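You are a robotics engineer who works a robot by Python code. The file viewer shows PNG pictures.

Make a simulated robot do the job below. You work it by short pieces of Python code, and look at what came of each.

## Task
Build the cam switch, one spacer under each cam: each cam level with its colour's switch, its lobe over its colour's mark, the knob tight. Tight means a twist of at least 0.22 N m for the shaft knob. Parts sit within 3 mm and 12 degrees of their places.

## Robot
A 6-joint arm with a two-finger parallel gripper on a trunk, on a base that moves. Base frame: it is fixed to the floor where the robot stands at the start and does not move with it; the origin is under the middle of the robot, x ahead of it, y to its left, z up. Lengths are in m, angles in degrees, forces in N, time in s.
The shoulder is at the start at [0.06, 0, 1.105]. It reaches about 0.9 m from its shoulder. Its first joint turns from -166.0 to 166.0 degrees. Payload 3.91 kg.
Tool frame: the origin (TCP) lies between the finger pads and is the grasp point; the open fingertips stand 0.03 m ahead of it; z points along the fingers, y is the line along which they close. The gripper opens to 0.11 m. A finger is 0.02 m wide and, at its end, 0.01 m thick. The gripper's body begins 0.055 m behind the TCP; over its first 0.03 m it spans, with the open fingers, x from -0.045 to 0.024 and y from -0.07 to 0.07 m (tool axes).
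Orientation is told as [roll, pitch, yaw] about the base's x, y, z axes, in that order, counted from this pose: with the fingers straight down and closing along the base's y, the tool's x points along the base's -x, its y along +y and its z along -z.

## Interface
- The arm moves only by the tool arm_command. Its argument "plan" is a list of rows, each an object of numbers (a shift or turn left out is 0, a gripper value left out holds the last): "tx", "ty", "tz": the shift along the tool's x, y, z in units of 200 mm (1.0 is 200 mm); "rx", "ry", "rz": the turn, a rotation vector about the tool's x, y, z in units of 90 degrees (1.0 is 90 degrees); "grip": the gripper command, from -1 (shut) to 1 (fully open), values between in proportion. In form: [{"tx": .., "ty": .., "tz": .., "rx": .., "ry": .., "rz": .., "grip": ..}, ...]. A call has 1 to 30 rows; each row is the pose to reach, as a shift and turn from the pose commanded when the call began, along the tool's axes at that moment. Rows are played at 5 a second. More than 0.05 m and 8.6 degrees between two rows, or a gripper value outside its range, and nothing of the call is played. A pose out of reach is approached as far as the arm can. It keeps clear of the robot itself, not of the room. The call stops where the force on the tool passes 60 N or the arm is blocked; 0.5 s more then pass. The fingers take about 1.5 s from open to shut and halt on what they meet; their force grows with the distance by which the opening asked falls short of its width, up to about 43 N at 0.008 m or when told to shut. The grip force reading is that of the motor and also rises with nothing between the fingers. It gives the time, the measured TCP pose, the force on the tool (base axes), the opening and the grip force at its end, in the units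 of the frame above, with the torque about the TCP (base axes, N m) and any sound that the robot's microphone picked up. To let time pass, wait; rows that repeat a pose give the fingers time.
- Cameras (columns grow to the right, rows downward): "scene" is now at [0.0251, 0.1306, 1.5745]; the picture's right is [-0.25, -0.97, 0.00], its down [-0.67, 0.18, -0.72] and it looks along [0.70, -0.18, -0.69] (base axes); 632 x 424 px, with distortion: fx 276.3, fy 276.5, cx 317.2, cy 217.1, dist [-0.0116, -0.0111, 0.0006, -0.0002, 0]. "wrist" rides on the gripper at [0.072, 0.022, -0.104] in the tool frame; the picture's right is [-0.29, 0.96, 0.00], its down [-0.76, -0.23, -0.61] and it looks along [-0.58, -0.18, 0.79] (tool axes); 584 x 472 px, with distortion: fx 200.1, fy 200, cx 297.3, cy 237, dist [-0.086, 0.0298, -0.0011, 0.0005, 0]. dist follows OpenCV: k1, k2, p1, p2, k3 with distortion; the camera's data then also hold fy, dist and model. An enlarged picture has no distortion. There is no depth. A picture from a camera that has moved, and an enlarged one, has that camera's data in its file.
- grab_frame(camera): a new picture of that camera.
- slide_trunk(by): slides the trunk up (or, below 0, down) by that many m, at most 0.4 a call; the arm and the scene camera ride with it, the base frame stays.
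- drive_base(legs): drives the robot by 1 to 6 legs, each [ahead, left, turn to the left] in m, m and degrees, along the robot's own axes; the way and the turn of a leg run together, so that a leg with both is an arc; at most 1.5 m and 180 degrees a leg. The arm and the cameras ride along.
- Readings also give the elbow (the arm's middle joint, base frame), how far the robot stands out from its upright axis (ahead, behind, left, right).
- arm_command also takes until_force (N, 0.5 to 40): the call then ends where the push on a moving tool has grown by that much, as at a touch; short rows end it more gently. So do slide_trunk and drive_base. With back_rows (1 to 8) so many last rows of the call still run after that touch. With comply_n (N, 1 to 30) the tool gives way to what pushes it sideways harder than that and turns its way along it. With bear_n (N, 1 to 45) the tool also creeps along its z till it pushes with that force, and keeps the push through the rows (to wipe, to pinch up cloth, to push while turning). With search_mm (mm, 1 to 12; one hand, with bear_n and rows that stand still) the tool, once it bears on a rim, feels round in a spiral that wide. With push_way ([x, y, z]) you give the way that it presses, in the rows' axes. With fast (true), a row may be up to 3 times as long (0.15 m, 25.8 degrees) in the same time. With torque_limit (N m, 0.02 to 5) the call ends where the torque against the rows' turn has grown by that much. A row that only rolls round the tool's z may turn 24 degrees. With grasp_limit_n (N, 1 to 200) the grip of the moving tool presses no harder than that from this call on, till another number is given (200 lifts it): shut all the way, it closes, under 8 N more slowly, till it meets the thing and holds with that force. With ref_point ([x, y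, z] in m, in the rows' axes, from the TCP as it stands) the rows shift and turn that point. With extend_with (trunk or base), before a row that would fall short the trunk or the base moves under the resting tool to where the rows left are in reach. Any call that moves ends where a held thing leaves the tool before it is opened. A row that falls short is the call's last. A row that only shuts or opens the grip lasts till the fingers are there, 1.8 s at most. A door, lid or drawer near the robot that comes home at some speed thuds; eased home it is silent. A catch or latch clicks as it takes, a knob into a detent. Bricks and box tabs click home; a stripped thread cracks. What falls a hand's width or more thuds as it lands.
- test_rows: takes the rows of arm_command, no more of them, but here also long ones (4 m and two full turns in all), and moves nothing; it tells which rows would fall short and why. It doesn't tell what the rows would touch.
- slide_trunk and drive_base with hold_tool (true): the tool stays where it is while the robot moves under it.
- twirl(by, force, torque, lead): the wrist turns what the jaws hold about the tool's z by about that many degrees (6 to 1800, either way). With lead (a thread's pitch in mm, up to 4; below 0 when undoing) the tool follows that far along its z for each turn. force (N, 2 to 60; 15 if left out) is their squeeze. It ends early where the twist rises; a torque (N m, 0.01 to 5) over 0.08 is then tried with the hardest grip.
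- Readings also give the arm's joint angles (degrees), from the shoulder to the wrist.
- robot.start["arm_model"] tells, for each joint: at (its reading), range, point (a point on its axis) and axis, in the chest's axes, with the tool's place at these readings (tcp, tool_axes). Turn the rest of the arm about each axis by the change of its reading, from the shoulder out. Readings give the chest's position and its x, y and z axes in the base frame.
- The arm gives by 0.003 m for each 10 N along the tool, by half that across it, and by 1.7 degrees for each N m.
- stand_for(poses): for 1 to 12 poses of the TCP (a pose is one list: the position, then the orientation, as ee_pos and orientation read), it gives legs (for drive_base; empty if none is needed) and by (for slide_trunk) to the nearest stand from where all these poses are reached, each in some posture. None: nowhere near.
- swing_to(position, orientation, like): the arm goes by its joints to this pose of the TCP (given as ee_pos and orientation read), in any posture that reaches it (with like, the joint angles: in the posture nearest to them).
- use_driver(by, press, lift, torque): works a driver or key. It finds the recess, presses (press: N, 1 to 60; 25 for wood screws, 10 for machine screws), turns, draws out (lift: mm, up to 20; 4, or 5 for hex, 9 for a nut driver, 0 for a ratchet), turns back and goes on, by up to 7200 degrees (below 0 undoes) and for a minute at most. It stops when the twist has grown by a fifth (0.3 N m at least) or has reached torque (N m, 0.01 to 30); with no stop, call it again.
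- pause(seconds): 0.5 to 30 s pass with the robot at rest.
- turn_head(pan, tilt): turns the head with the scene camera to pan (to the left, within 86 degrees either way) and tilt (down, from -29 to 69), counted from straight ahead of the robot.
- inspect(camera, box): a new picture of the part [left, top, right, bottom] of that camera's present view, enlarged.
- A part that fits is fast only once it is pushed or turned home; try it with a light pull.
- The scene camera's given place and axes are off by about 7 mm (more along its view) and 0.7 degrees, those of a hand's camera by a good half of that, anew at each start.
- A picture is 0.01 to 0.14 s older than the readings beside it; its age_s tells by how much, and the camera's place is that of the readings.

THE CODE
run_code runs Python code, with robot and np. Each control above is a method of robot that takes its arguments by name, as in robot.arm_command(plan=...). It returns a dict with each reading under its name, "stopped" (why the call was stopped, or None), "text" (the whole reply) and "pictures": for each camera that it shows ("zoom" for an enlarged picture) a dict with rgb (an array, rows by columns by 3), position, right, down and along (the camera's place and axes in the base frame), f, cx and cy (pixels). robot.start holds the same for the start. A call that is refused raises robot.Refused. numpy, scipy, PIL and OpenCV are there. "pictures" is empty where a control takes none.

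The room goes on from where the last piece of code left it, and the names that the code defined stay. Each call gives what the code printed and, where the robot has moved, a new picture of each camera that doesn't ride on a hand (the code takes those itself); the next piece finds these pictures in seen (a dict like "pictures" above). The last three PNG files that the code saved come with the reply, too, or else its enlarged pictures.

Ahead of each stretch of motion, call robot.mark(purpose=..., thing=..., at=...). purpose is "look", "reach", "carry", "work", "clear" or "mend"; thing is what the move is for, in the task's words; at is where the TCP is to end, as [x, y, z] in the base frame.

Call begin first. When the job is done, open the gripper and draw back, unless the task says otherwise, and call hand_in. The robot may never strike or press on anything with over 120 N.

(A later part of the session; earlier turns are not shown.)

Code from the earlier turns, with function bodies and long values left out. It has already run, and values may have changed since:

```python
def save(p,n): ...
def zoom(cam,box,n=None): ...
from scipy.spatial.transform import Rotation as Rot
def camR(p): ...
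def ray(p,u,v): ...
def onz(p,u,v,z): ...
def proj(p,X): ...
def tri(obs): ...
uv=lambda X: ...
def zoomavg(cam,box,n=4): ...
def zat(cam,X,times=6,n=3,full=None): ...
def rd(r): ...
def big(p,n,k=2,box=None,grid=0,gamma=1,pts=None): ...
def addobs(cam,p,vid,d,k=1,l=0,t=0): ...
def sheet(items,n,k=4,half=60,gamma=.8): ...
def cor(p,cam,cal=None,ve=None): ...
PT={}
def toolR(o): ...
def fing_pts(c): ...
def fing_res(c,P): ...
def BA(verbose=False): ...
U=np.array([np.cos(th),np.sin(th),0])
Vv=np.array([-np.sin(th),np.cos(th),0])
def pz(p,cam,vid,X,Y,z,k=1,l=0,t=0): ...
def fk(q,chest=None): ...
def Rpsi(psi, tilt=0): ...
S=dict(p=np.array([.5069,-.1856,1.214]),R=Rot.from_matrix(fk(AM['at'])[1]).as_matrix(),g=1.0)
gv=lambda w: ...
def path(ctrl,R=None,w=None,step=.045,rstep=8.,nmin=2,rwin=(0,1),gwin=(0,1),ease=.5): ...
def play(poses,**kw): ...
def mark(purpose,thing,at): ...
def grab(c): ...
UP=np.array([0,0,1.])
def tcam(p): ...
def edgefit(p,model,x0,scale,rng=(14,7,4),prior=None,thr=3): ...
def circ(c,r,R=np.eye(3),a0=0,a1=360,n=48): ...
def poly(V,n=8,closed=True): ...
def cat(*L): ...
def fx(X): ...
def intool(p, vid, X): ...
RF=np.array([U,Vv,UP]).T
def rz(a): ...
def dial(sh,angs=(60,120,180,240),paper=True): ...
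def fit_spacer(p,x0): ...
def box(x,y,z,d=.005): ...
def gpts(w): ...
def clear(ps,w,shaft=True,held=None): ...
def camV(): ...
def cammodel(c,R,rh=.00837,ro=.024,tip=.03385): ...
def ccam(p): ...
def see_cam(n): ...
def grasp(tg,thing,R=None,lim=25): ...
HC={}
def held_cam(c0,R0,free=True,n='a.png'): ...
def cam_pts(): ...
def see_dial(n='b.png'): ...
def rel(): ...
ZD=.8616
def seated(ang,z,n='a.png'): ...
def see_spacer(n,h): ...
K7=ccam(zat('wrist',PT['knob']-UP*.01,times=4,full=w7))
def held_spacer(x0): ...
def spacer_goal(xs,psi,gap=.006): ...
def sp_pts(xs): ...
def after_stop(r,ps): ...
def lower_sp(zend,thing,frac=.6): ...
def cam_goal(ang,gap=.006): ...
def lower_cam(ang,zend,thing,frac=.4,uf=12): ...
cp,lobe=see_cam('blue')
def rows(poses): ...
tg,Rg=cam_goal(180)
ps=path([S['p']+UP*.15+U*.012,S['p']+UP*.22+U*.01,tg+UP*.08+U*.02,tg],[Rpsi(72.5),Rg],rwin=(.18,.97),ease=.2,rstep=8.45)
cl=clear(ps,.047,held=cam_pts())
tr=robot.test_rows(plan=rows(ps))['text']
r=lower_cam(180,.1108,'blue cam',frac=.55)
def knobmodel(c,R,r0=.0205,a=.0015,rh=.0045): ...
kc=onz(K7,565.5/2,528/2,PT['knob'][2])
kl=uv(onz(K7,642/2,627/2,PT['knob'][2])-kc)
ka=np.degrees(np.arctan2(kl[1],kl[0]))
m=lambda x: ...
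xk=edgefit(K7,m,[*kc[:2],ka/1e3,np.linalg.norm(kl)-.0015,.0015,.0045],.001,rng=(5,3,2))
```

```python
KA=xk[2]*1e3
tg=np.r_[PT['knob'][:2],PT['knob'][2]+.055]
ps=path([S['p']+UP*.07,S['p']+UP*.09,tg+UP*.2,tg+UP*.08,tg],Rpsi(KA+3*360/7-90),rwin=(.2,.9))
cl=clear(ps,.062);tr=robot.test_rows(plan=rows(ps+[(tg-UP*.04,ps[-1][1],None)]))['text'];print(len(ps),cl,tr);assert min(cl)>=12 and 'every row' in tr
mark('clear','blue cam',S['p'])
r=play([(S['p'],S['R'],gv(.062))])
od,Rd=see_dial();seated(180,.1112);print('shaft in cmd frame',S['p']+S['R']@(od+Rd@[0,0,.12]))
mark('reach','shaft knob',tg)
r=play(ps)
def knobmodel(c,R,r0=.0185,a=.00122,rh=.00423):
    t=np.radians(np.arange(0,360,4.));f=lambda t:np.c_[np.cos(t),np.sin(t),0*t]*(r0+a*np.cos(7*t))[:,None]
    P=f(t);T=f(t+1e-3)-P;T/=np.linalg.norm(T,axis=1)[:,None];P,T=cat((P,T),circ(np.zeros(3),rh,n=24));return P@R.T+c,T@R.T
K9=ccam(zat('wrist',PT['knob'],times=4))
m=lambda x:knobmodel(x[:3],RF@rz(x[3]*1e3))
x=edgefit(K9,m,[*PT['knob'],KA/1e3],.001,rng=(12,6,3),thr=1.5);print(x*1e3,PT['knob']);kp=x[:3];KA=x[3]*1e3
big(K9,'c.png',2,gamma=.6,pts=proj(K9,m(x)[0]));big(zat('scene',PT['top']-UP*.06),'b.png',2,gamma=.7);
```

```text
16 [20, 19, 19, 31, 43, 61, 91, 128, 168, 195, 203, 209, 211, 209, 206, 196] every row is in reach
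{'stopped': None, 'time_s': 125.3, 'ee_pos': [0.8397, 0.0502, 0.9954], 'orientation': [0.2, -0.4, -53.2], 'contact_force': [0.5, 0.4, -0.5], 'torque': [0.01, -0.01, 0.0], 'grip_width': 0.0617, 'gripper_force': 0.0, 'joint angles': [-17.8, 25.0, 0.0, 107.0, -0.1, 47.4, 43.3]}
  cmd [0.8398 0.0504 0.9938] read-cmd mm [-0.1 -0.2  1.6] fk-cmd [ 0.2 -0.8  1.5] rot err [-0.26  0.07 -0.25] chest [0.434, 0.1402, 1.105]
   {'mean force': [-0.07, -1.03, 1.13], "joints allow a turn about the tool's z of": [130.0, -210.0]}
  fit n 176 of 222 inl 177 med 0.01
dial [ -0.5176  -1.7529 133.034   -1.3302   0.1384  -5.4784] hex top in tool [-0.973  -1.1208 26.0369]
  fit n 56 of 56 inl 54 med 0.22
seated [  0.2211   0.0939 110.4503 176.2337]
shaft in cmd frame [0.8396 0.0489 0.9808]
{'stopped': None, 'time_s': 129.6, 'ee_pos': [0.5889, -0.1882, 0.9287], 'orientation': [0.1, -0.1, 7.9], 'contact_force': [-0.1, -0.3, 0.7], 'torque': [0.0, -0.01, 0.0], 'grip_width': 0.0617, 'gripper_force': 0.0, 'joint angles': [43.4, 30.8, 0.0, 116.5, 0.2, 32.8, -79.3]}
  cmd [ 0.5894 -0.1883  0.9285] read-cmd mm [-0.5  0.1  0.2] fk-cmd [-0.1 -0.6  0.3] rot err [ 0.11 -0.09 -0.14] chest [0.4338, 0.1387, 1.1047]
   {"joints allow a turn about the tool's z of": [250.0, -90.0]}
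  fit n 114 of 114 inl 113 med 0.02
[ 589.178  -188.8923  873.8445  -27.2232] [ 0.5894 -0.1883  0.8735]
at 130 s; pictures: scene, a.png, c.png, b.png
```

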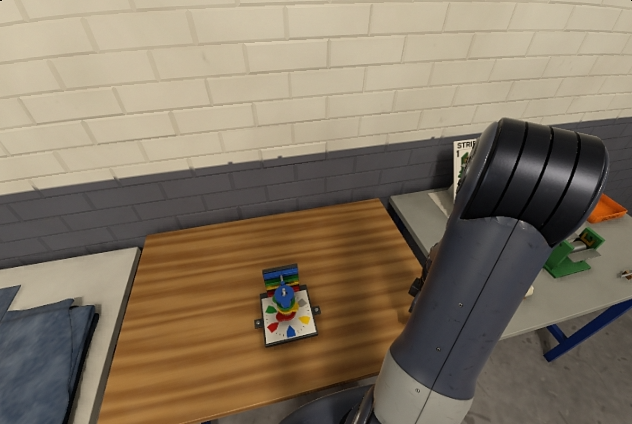

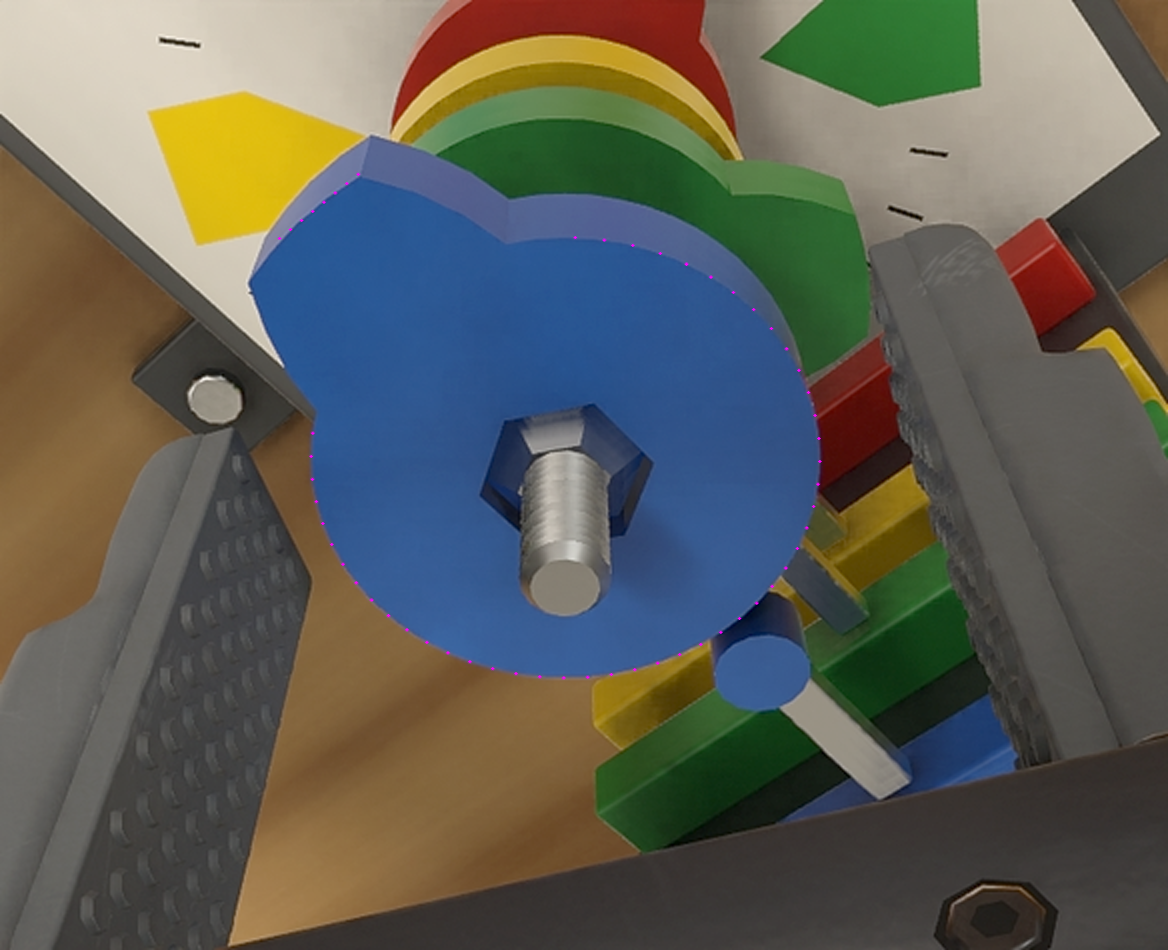

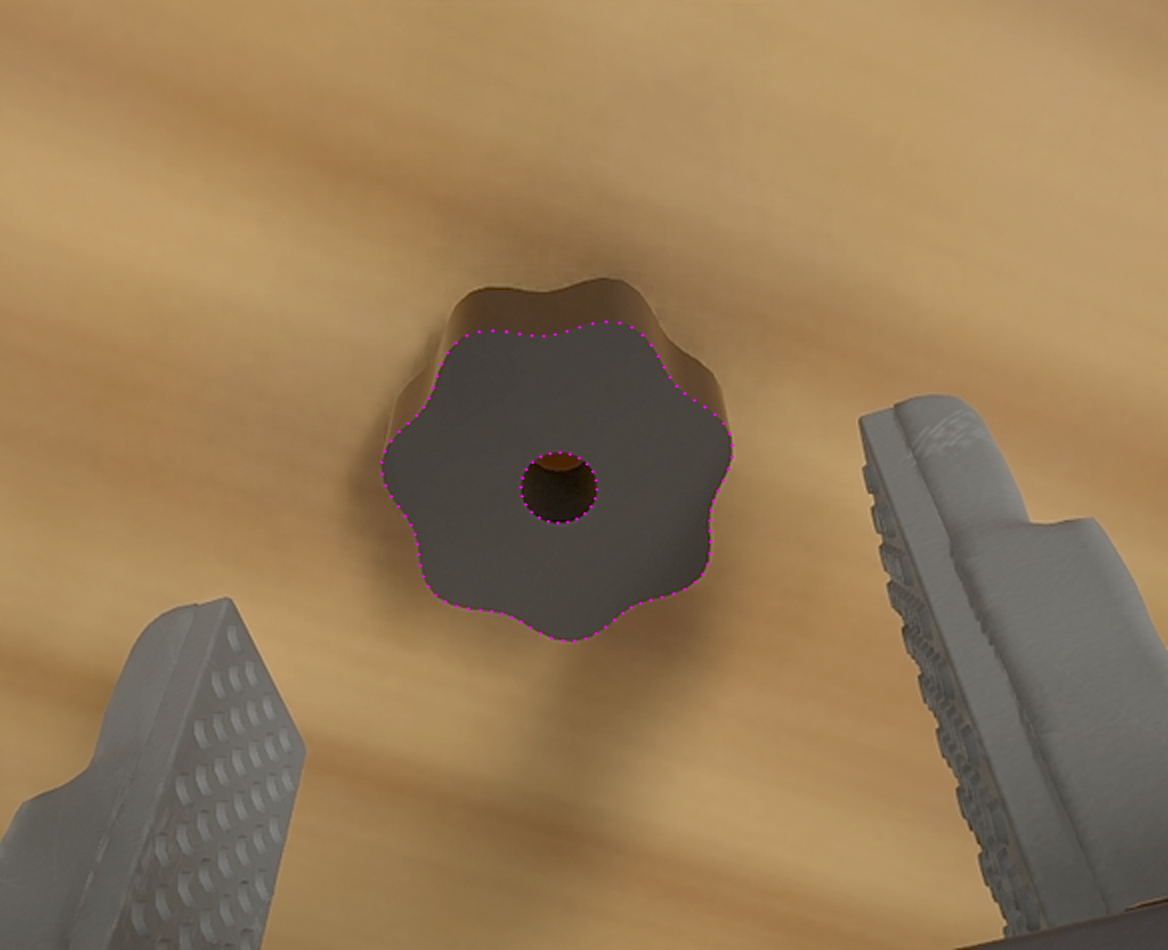

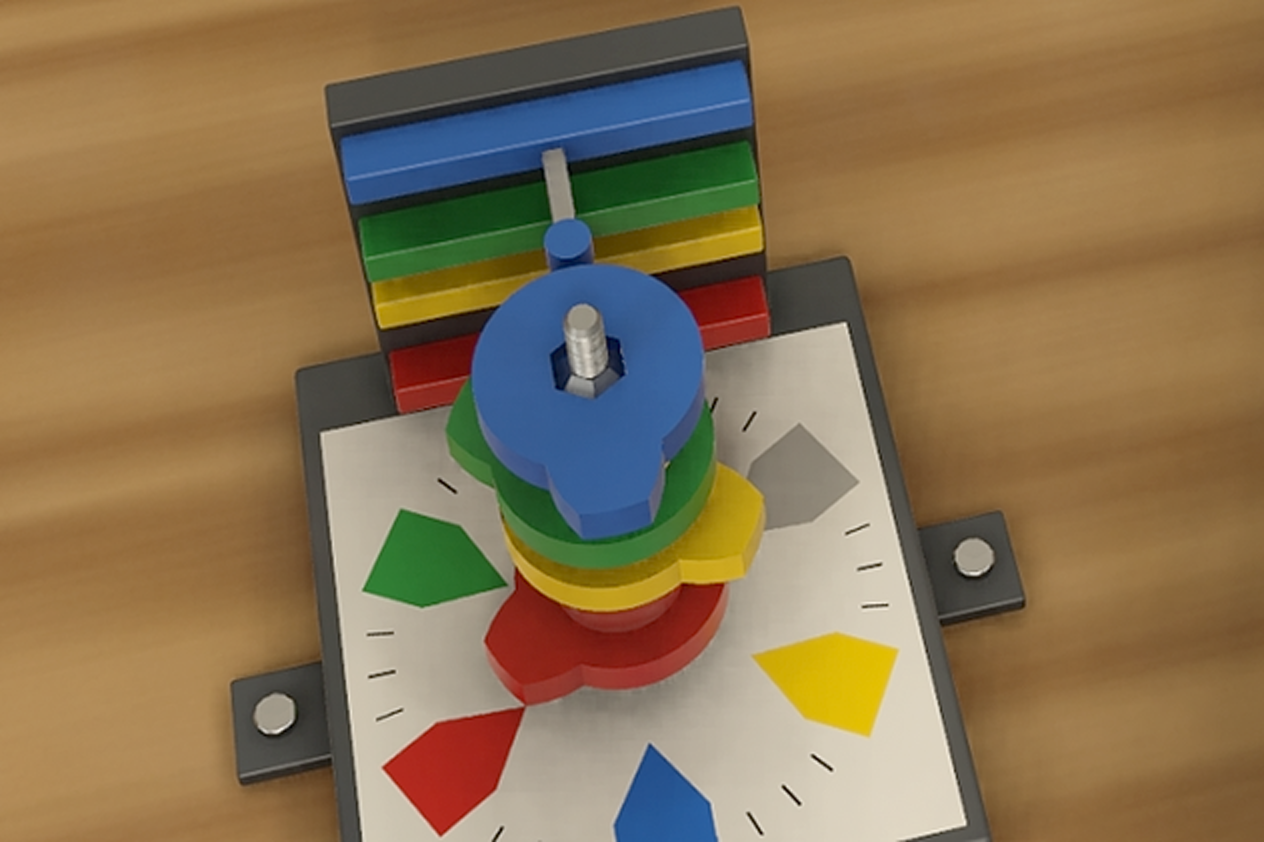

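```python
r=grasp(kp+UP*.014+S['R'][:,1]*.0007,'shaft knob')
def held_knob(c0,R0,n='a.png',rng=(12,6)):
    p=zoomavg('wrist',[230,155,360,260],4);q=tcam(p)
    f=lambda x:(x[:3],Rot.from_rotvec(x[3:6]).as_matrix()@R0)
    x=edgefit(q,lambda x:knobmodel(*f(x)),[*c0,0,0,0],.001,rng=rng,prior=lambda x:x[3:5]/.002,thr=1.5)
    x=edgefit(q,lambda x:knobmodel(*f(x)),x,.001,rng=(4,2),prior=lambda x:x[3:5]/.05,thr=1.5)
    c,R=f(x);print('knob in tool',c*1e3,'normal',R[:,2],'lobe',np.degrees(np.arctan2(R[1,0],-R[0,0]))%(360/7))
    big(p,n,2,gamma=.6,pts=proj(q,knobmodel(c,R)[0]));HC.update(c=c,R=R);return p
p=held_knob(S['R'].T@(kp-S['p']),S['R'].T@RF@rz(KA));print(90%(360/7))
```

```text
{'stopped': None, 'time_s': 132.1, 'ee_pos': [0.5878, -0.1898, 0.89], 'orientation': [0.2, 0.0, 8.0], 'contact_force': [0.7, 0.1, 1.0], 'torque': [-0.01, 0.01, 0.0], 'grip_width': 0.0379, 'gripper_force': 22.0, 'joint angles': [43.8, 37.9, 0.0, 116.5, 0.2, 25.7, -79.8]}
  cmd [ 0.5891 -0.1882  0.8878] read-cmd mm [-1.3 -1.6  2.2] fk-cmd [-1.6 -2.6  1.5] rot err [ 0.2   0.03 -0.04] chest [0.4338, 0.1386, 1.1047]
   {"joints allow a turn about the tool's z of": [250.0, -90.0]}
  fit n 114 of 114 inl 97 med 0.24
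  fit n 108 of 114 inl 107 med 0.21
knob in tool [-2.0462 -0.0171 15.2069] normal [-0.0007  0.0058 -1.    ] lobe 38.71363930133036
38.57142857142857
at 132 s; pictures: scene, a.png
```

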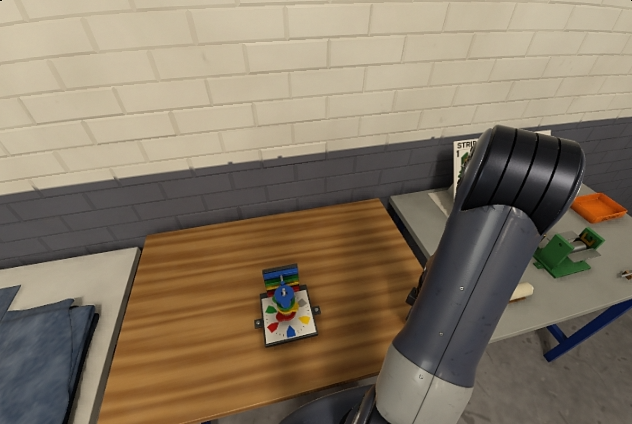

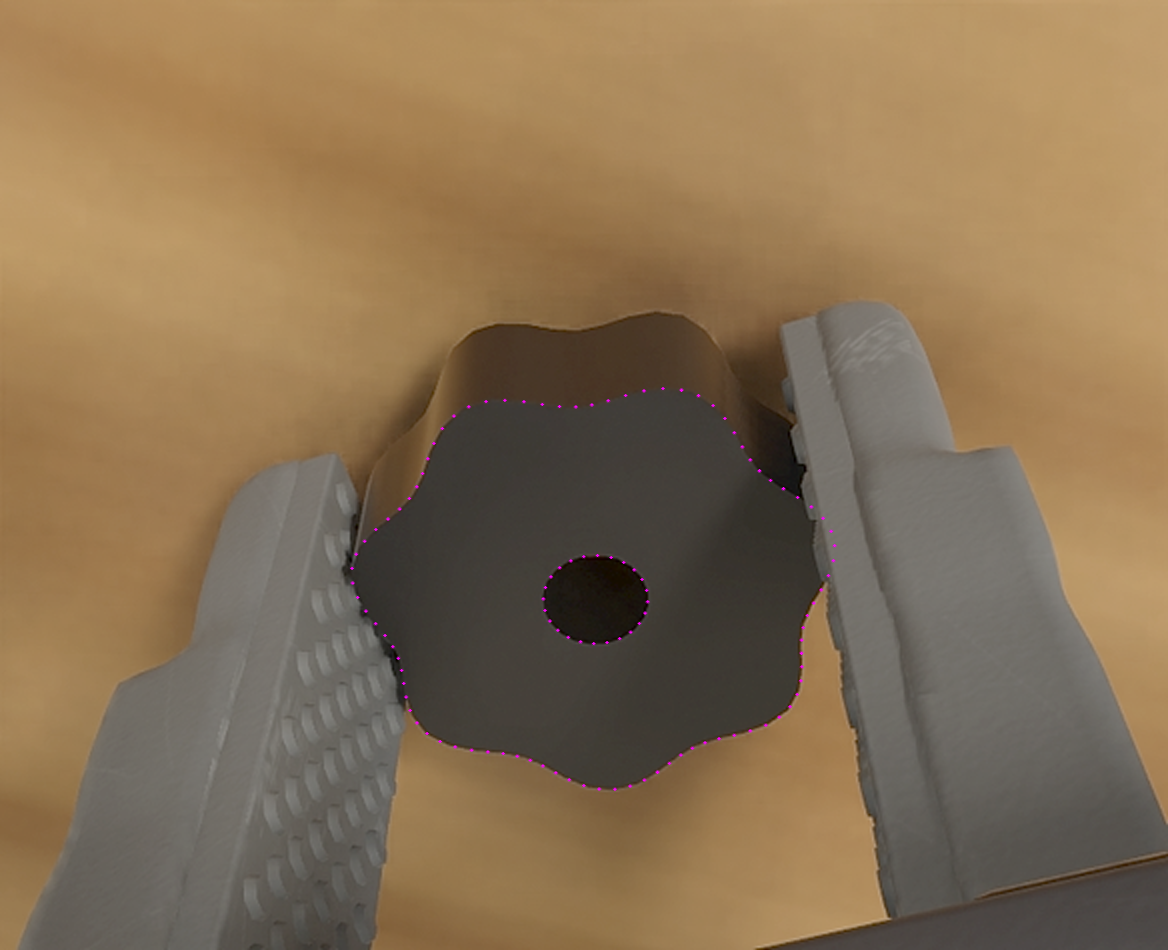

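```python
SHAFT=np.array([.8407,.0491])
kb=lambda:HC['c']-HC['R'][:,2]*.026
Rg=Rpsi(115);tg=np.r_[SHAFT,ZD+.133]-Rg@kb()
ps=path([S['p']+UP*.22,tg+UP*.07,tg],Rg,rwin=(.1,.92))
kpts=np.vstack([circ(kb(),.011)[0],circ(kb(),.004)[0],circ(HC['c']+[0,0,.016],.02)[0]])
cl=clear(ps,.038,held=kpts);tr=robot.test_rows(plan=rows(ps))['text'];print(len(ps),cl,tr);assert min(cl[:-2])>=14 and 'every row' in tr
mark('carry','shaft knob',tg)
r=play(ps)
held_knob(HC['c'],HC['R']);od,Rd=see_dial()
def krel():
    M=Rd.T@HC['R'];print('knob top in fixture',Rd.T@(HC['c']-od)*1e3,'bottom',Rd.T@(kb()-od)*1e3,'ang',np.degrees(np.arctan2(M[1,0],M[0,0]))%(360/7),'normal',M[:,2],'shaft in cmd',S['p']+S['R']@(od+Rd@[0,0,.127]))
krel();big(zat('scene',PT['top']),'c.png',2,gamma=.7);
```

```text
16 [177, 186, 197, 209, 206, 200, 191, 182, 148, 114, 85, 60, 41, 29, 18, 5] every row is in reach
{'stopped': None, 'time_s': 136.3, 'ee_pos': [0.8392, 0.0444, 1.0363], 'orientation': [0.1, -0.1, 86.2], 'contact_force': [0.3, 1.0, -0.7], 'torque': [0.0, 0.01, 0.03], 'grip_width': 0.0379, 'gripper_force': 22.3, 'joint angles': [-17.1, 20.5, 0.0, 104.1, 0.0, 55.5, -97.0]}
  cmd [0.8404 0.0471 1.0358] read-cmd mm [-1.2 -2.7  0.5] fk-cmd [-1.  -1.3  0.8] rot err [ 0.11  0.09 -0.04] chest [0.434, 0.1405, 1.1058]
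   {"joints allow a turn about the tool's z of": [270.0, -70.0]}
  fit n 110 of 114 inl 95 med 0.16
  fit n 105 of 114 inl 105 med 0.2
knob in tool [-2.0715 -0.0253 15.2332] normal [-0.0016  0.006  -1.    ] lobe 38.708783602911865
  fit n 156 of 222 inl 155 med 0.02
dial [ -3.8363  -0.9696 173.717    1.5189   0.205   -3.5328] hex top in tool [-3.858  -0.807  66.7171]
knob top in fixture [  0.115   -1.9263 158.4847] bottom [  0.2361  -1.9111 132.485 ] ang 50.64902881125858 normal [-0.0047 -0.0006  1.    ] shaft in cmd [0.8414 0.0509 0.9891]
at 136 s; pictures: scene, a.png, b.png, c.png
```

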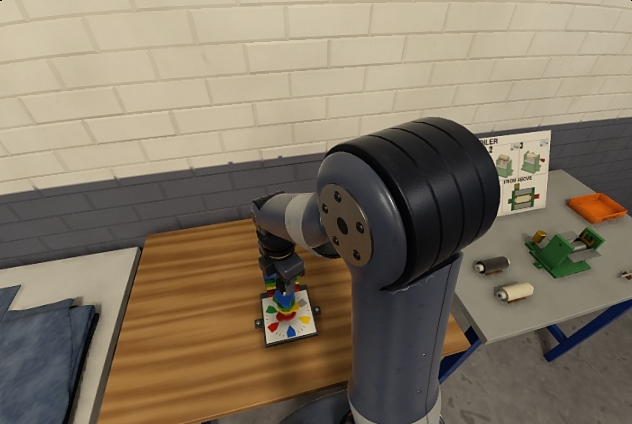

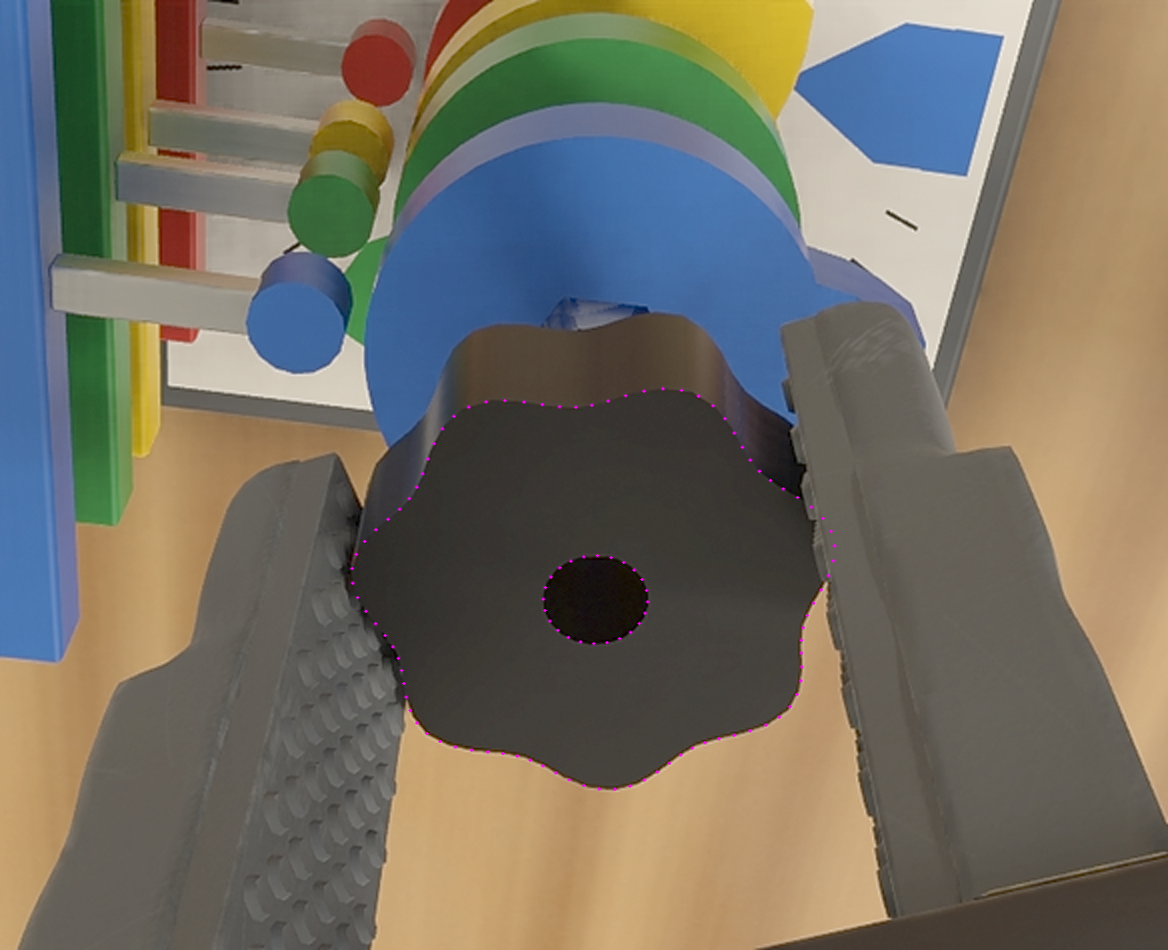

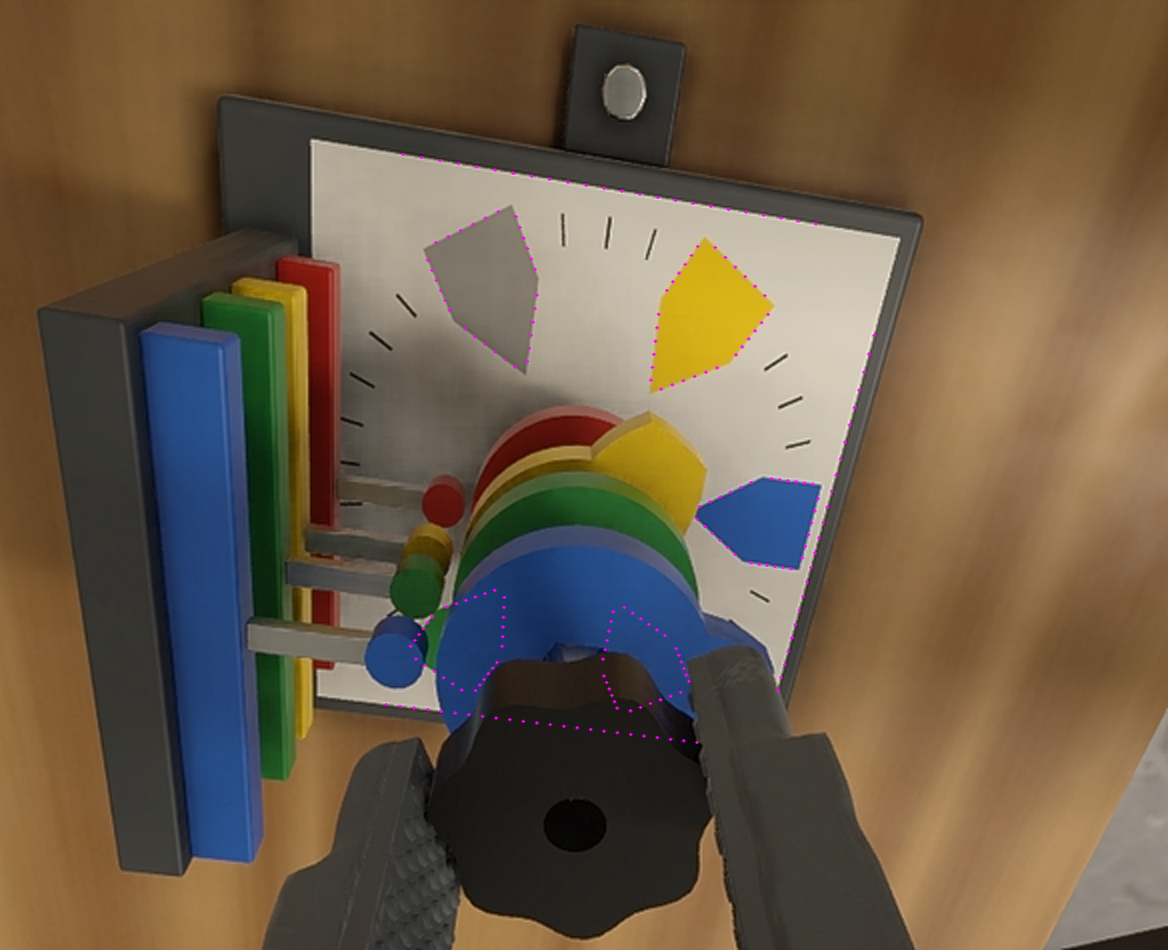

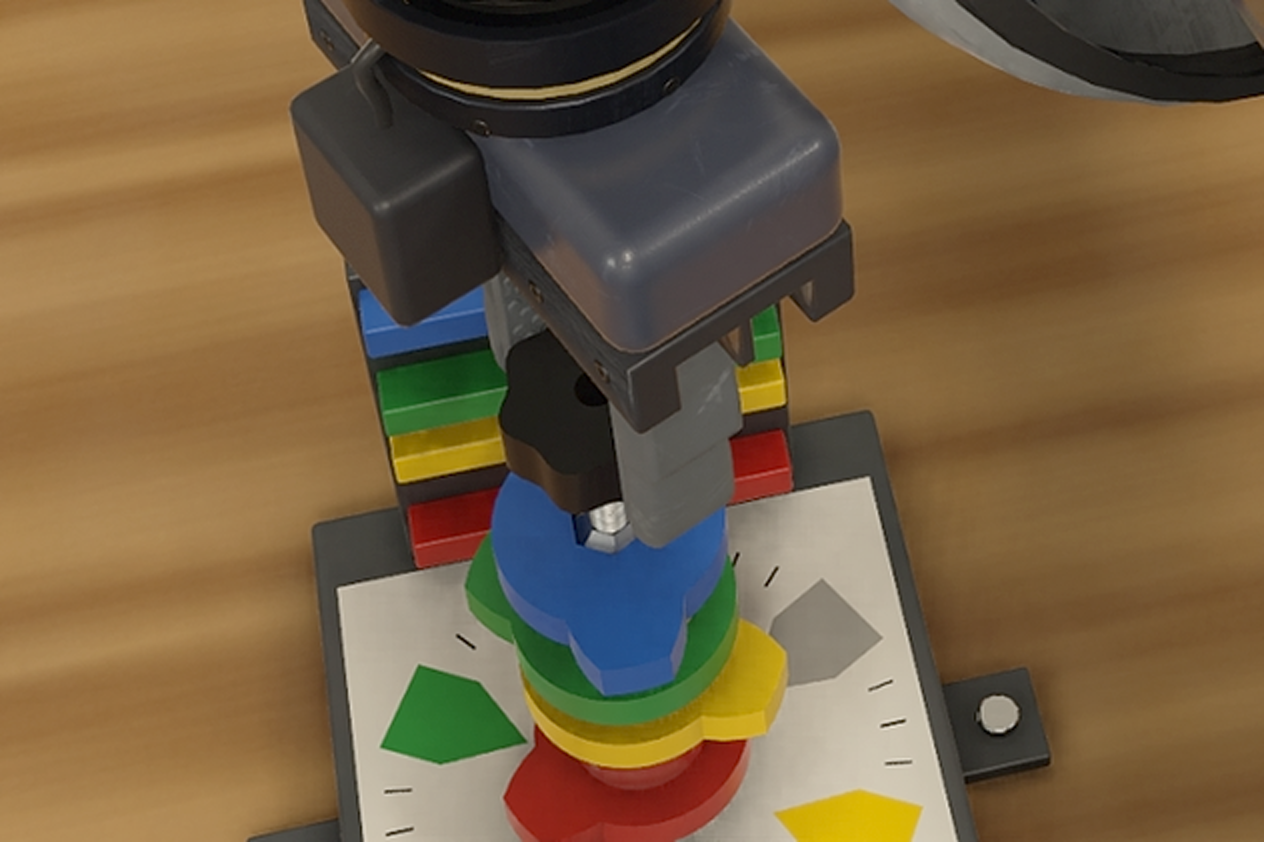

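```python
c=Rd.T@(kb()-od);p1=S['p']-.7*RF@np.r_[c[:2],0]
mark('carry','shaft knob',p1-UP*.009)
r=play([(p1-UP*.0016,S['R'],None),(p1-UP*.0032,S['R'],None)])
od,Rd=see_dial();krel()
c=Rd.T@(kb()-od);p1=S['p']-.6*RF@np.r_[c[:2],0];assert np.hypot(*c[:2])<.0014
ps=[(p1-UP*z,S['R'],None) for z in np.arange(1,13)*.0013]
r=play(ps,until_force=4);after_stop(r,ps)
held_knob(HC['c'],HC['R']);od,Rd=see_dial();krel()
```

```text
{'stopped': None, 'time_s': 137.0, 'ee_pos': [0.8393, 0.0455, 1.0326], 'orientation': [0.2, -0.1, 86.2], 'contact_force': [-0.1, 0.2, -1.5], 'torque': [-0.02, 0.02, 0.02], 'grip_width': 0.0379, 'gripper_force': 21.8, 'joint angles': [-17.2, 20.8, 0.0, 104.2, 0.0, 55.1, -96.9]}
  cmd [0.8409 0.0483 1.0326] read-cmd mm [-1.6 -2.8 -0. ] fk-cmd [-1.  -2.   1.7] rot err [ 0.11  0.19 -0.04] chest [0.4341, 0.1405, 1.1058]
   {"joints allow a turn about the tool's z of": [270.0, -70.0]}
  fit n 155 of 222 inl 157 med 0.02
dial [ -3.3118  -0.8527 171.1419   2.8881   0.1661  -3.7884] hex top in tool [-3.329  -0.5437 64.1424]
knob top in fixture [  0.1881  -1.307  155.9103] bottom [  0.2773  -1.3076 129.9105] ang 50.634306517437196 normal [-0.0034  0.      1.    ] shaft in cmd [0.8416 0.0516 0.9885]
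{'stopped': "stopped in row 4: the force on the tool changed by as much as was asked; the commanded pose now lies on the row's line, as far along as the tool got", 'time_s': 138.4, 'ee_pos': [0.8392, 0.0476, 1.0308], 'orientation': [0.1, 0.0, 86.2], 'contact_force': [0.1, -1.6, 1.6], 'torque': [-0.05, -0.04, 0.0], 'grip_width': 0.0379, 'gripper_force': 22.0, 'joint angles': [-17.5, 21.0, 0.0, 104.5, -0.1, 54.6, -96.4]}
  cmd [0.8411 0.0491 1.017 ] read-cmd mm [-1.9 -1.5 13.8] fk-cmd [-1.7 -1.2 14.7] rot err [ 0.01  0.1  -0.04] chest [0.434, 0.1404, 1.1058]
   {"joints allow a turn about the tool's z of": [270.0, -70.0], 'stopped in row 4': "the force on the tool changed by as much as was asked; the commanded pose now lies on the row's line, as far along as the tool got"}
time_s: 138.4
ee_pos: [0.8392, 0.0476, 1.0308]
orientation: [0.1, 0.0, 86.2]
contact_force: [0.1, -1.6, 1.6]
torque: [-0.05, -0.04, 0.0]
grip_width: 0.0379
gripper_force: 22.0
joint angles: [-17.5, 21.0, 0.0, 104.5, -0.1, 54.6, -96.4]
elbow: [0.5878, 0.0938, 1.4572]
joints allow a turn about the tool's z of: [270.0, -70.0]
trunk travel left (down, up): [-0.546, 0.044]
robot x, y, heading: [0.4312, 0.1371, -27.8]
stands out: [0.463, 0.296, 0.296, 0.296]
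chest position: [0.434, 0.1404, 1.1058]
chest axes: [[0.8846, -0.4663, -0.0005], [0.4663, 0.8846, -0.0006], [0.0007, 0.0003, 1.0]]
head pan, tilt: [-14.7, 43.9]
stopped in row 4: the force on the tool changed by as much as was asked; the commanded pose now lies on the row's line, as far along as the tool got
  fit n 110 of 114 inl 96 med 0.17
  fit n 106 of 114 inl 106 med 0.21
knob in tool [-2.0508 -0.0261 15.2039] normal [-0.002   0.0053 -1.    ] lobe 38.717223585305874
  fit n 149 of 222 inl 152 med 0.02
dial [ -1.6993  -1.108  168.9432   0.6343   0.0473  -3.6142] hex top in tool [-1.7042 -1.0401 61.9432]
knob top in fixture [ -1.0381  -0.1    153.7399] bottom [ -0.9056  -0.0946 127.7403] ang 50.652934745092516 normal [-0.0051 -0.0002  1.    ] shaft in cmd [0.8423 0.0507 0.9893]
at 138 s; pictures: scene, a.png, b.png
```

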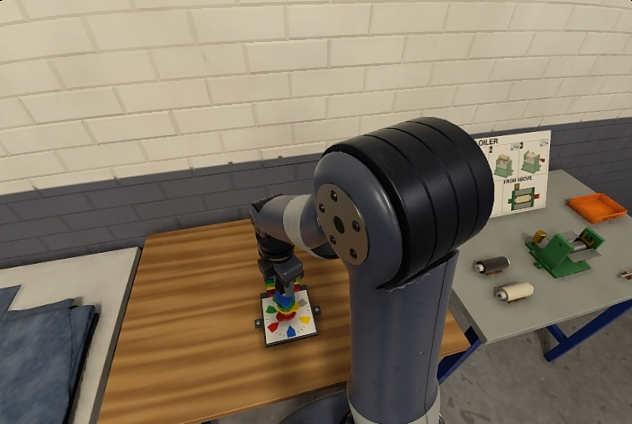

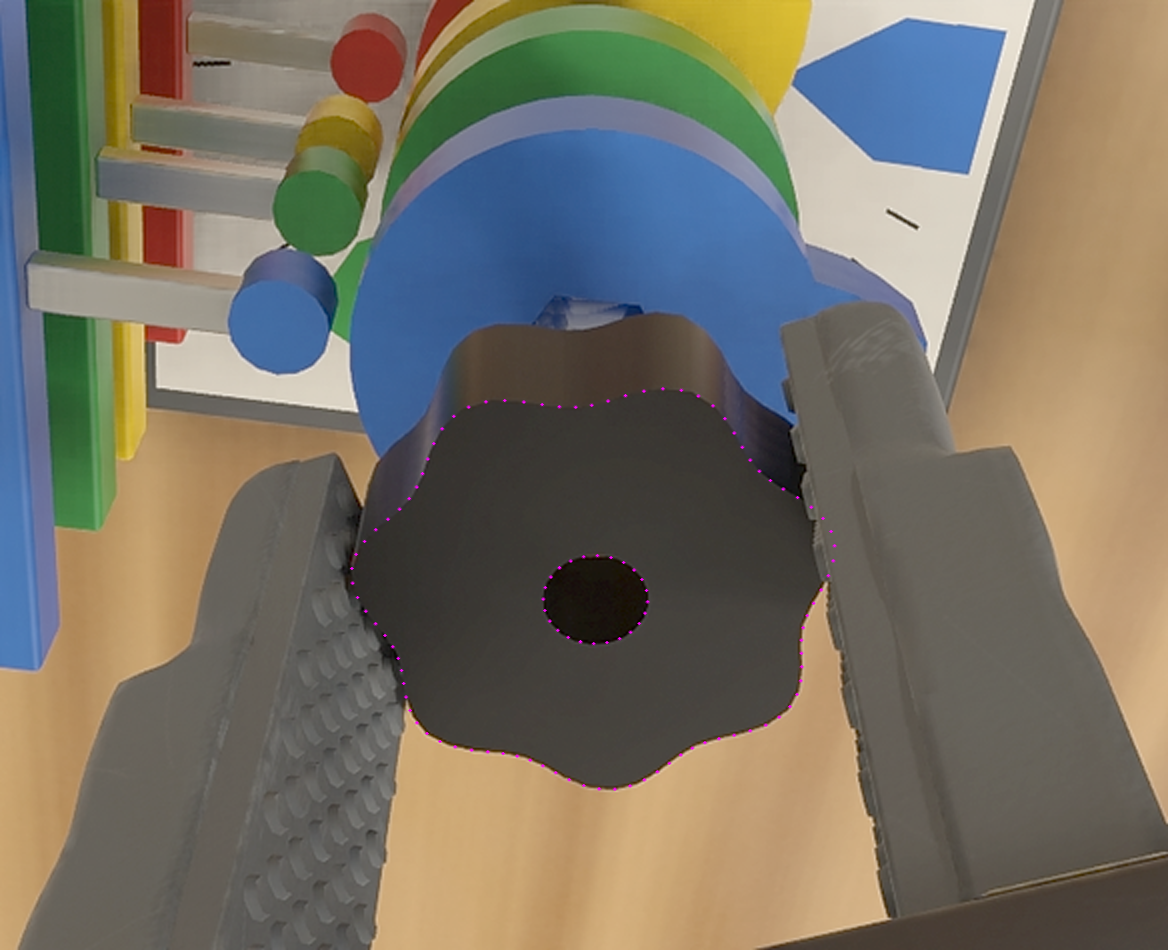

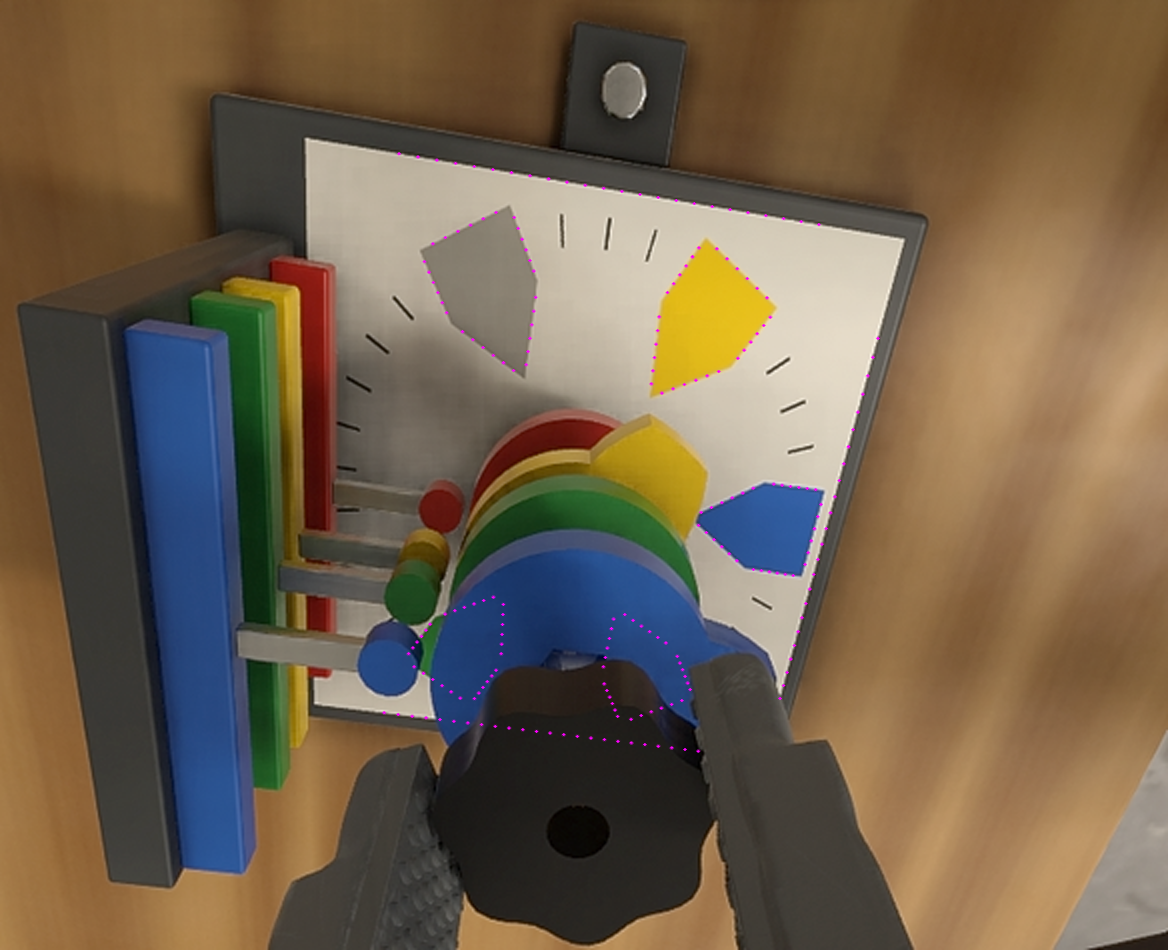

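```python
def sync(r,keepxy=True):
    ch=(np.array(r['chest position']),np.array(r['chest axes']).T);pf,Rf=fk(r['joint angles'],ch);m=(pf+np.array(r['ee_pos']))/2
    if keepxy: S['p'][2]=m[2]
    else: S['p']=m;S['R']=toolR(r['orientation'])
    print('meas-cmd mm',(m-S['p'])*1e3,'rot',np.degrees(Rot.from_matrix(toolR(r['orientation'])@S['R'].T).as_rotvec()).round(2))
ref=np.r_[HC['c'][:2],0.];sh=S['R'].T@(U*.0007-Vv*.0003)
angs=[0,6]+list(np.linspace(6,250,14)[1:])+[257]
pl=[dict(tx=float(sh[0]/.2),ty=float(sh[1]/.2),rz=float(a/90)) for a in angs]
mark('work','shaft knob',S['p']-UP*.003)
r=robot.arm_command(plan=pl,ref_point=[float(x) for x in ref],bear_n=6,torque_limit=.25);print(r['text'])
pr=S['p']+S['R']@(ref+sh);S['R']=S['R']@rz(angs[-1]);S['p']=pr-S['R']@ref;sync(r,not r['stopped'])
held_knob(HC['c'],HC['R']);od,Rd=see_dial();krel();big(zat('scene',PT['top']),'c.png',2,gamma=.7);
```

```text
time_s: 142.1
ee_pos: [0.8427, 0.0501, 1.0183]
orientation: [0.1, 0.1, -170.9]
contact_force: [-0.3, -3.0, 6.7]
torque: [-0.01, 0.06, 0.07]
grip_width: 0.0379
gripper_force: 22.2
joint angles: [-17.9, 22.6, 0.0, 104.9, -0.1, 52.3, 160.9]
elbow: [0.5968, 0.0941, 1.4522]
joints allow a turn about the tool's z of: [10.0, -330.0]
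trunk travel left (down, up): [-0.546, 0.044]
robot x, y, heading: [0.4312, 0.1371, -27.8]
stands out: [0.499, 0.296, 0.296, 0.296]
chest position: [0.4337, 0.1402, 1.1058]
chest axes: [[0.8846, -0.4663, -0.0003], [0.4663, 0.8846, -0.0003], [0.0004, 0.0001, 1.0]]
head pan, tilt: [-14.7, 43.9]
meas-cmd mm [-1.1694 -0.9603  0.    ] rot [-0.08 -0.11 -0.14]
  fit n 111 of 114 inl 97 med 0.15
  fit n 103 of 114 inl 102 med 0.1
knob in tool [-2.0748 -0.0277 15.4261] normal [ 0.0008  0.0029 -1.    ] lobe 38.86907963342488
  fit n 142 of 222 inl 144 med 0.01
dial [ -2.8242  -0.842  156.8498   2.715   -0.2636  -2.8972] hex top in tool [-2.7956 -0.5516 49.8501]
knob top in fixture [  0.826    0.0965 141.4255] bottom [  0.812    0.0908 115.4256] ang 50.988704677612276 normal [0.0005 0.0002 1.    ] shaft in cmd [0.841  0.0509 0.9893]
at 142 s; pictures: scene, a.png, b.png, c.png
```

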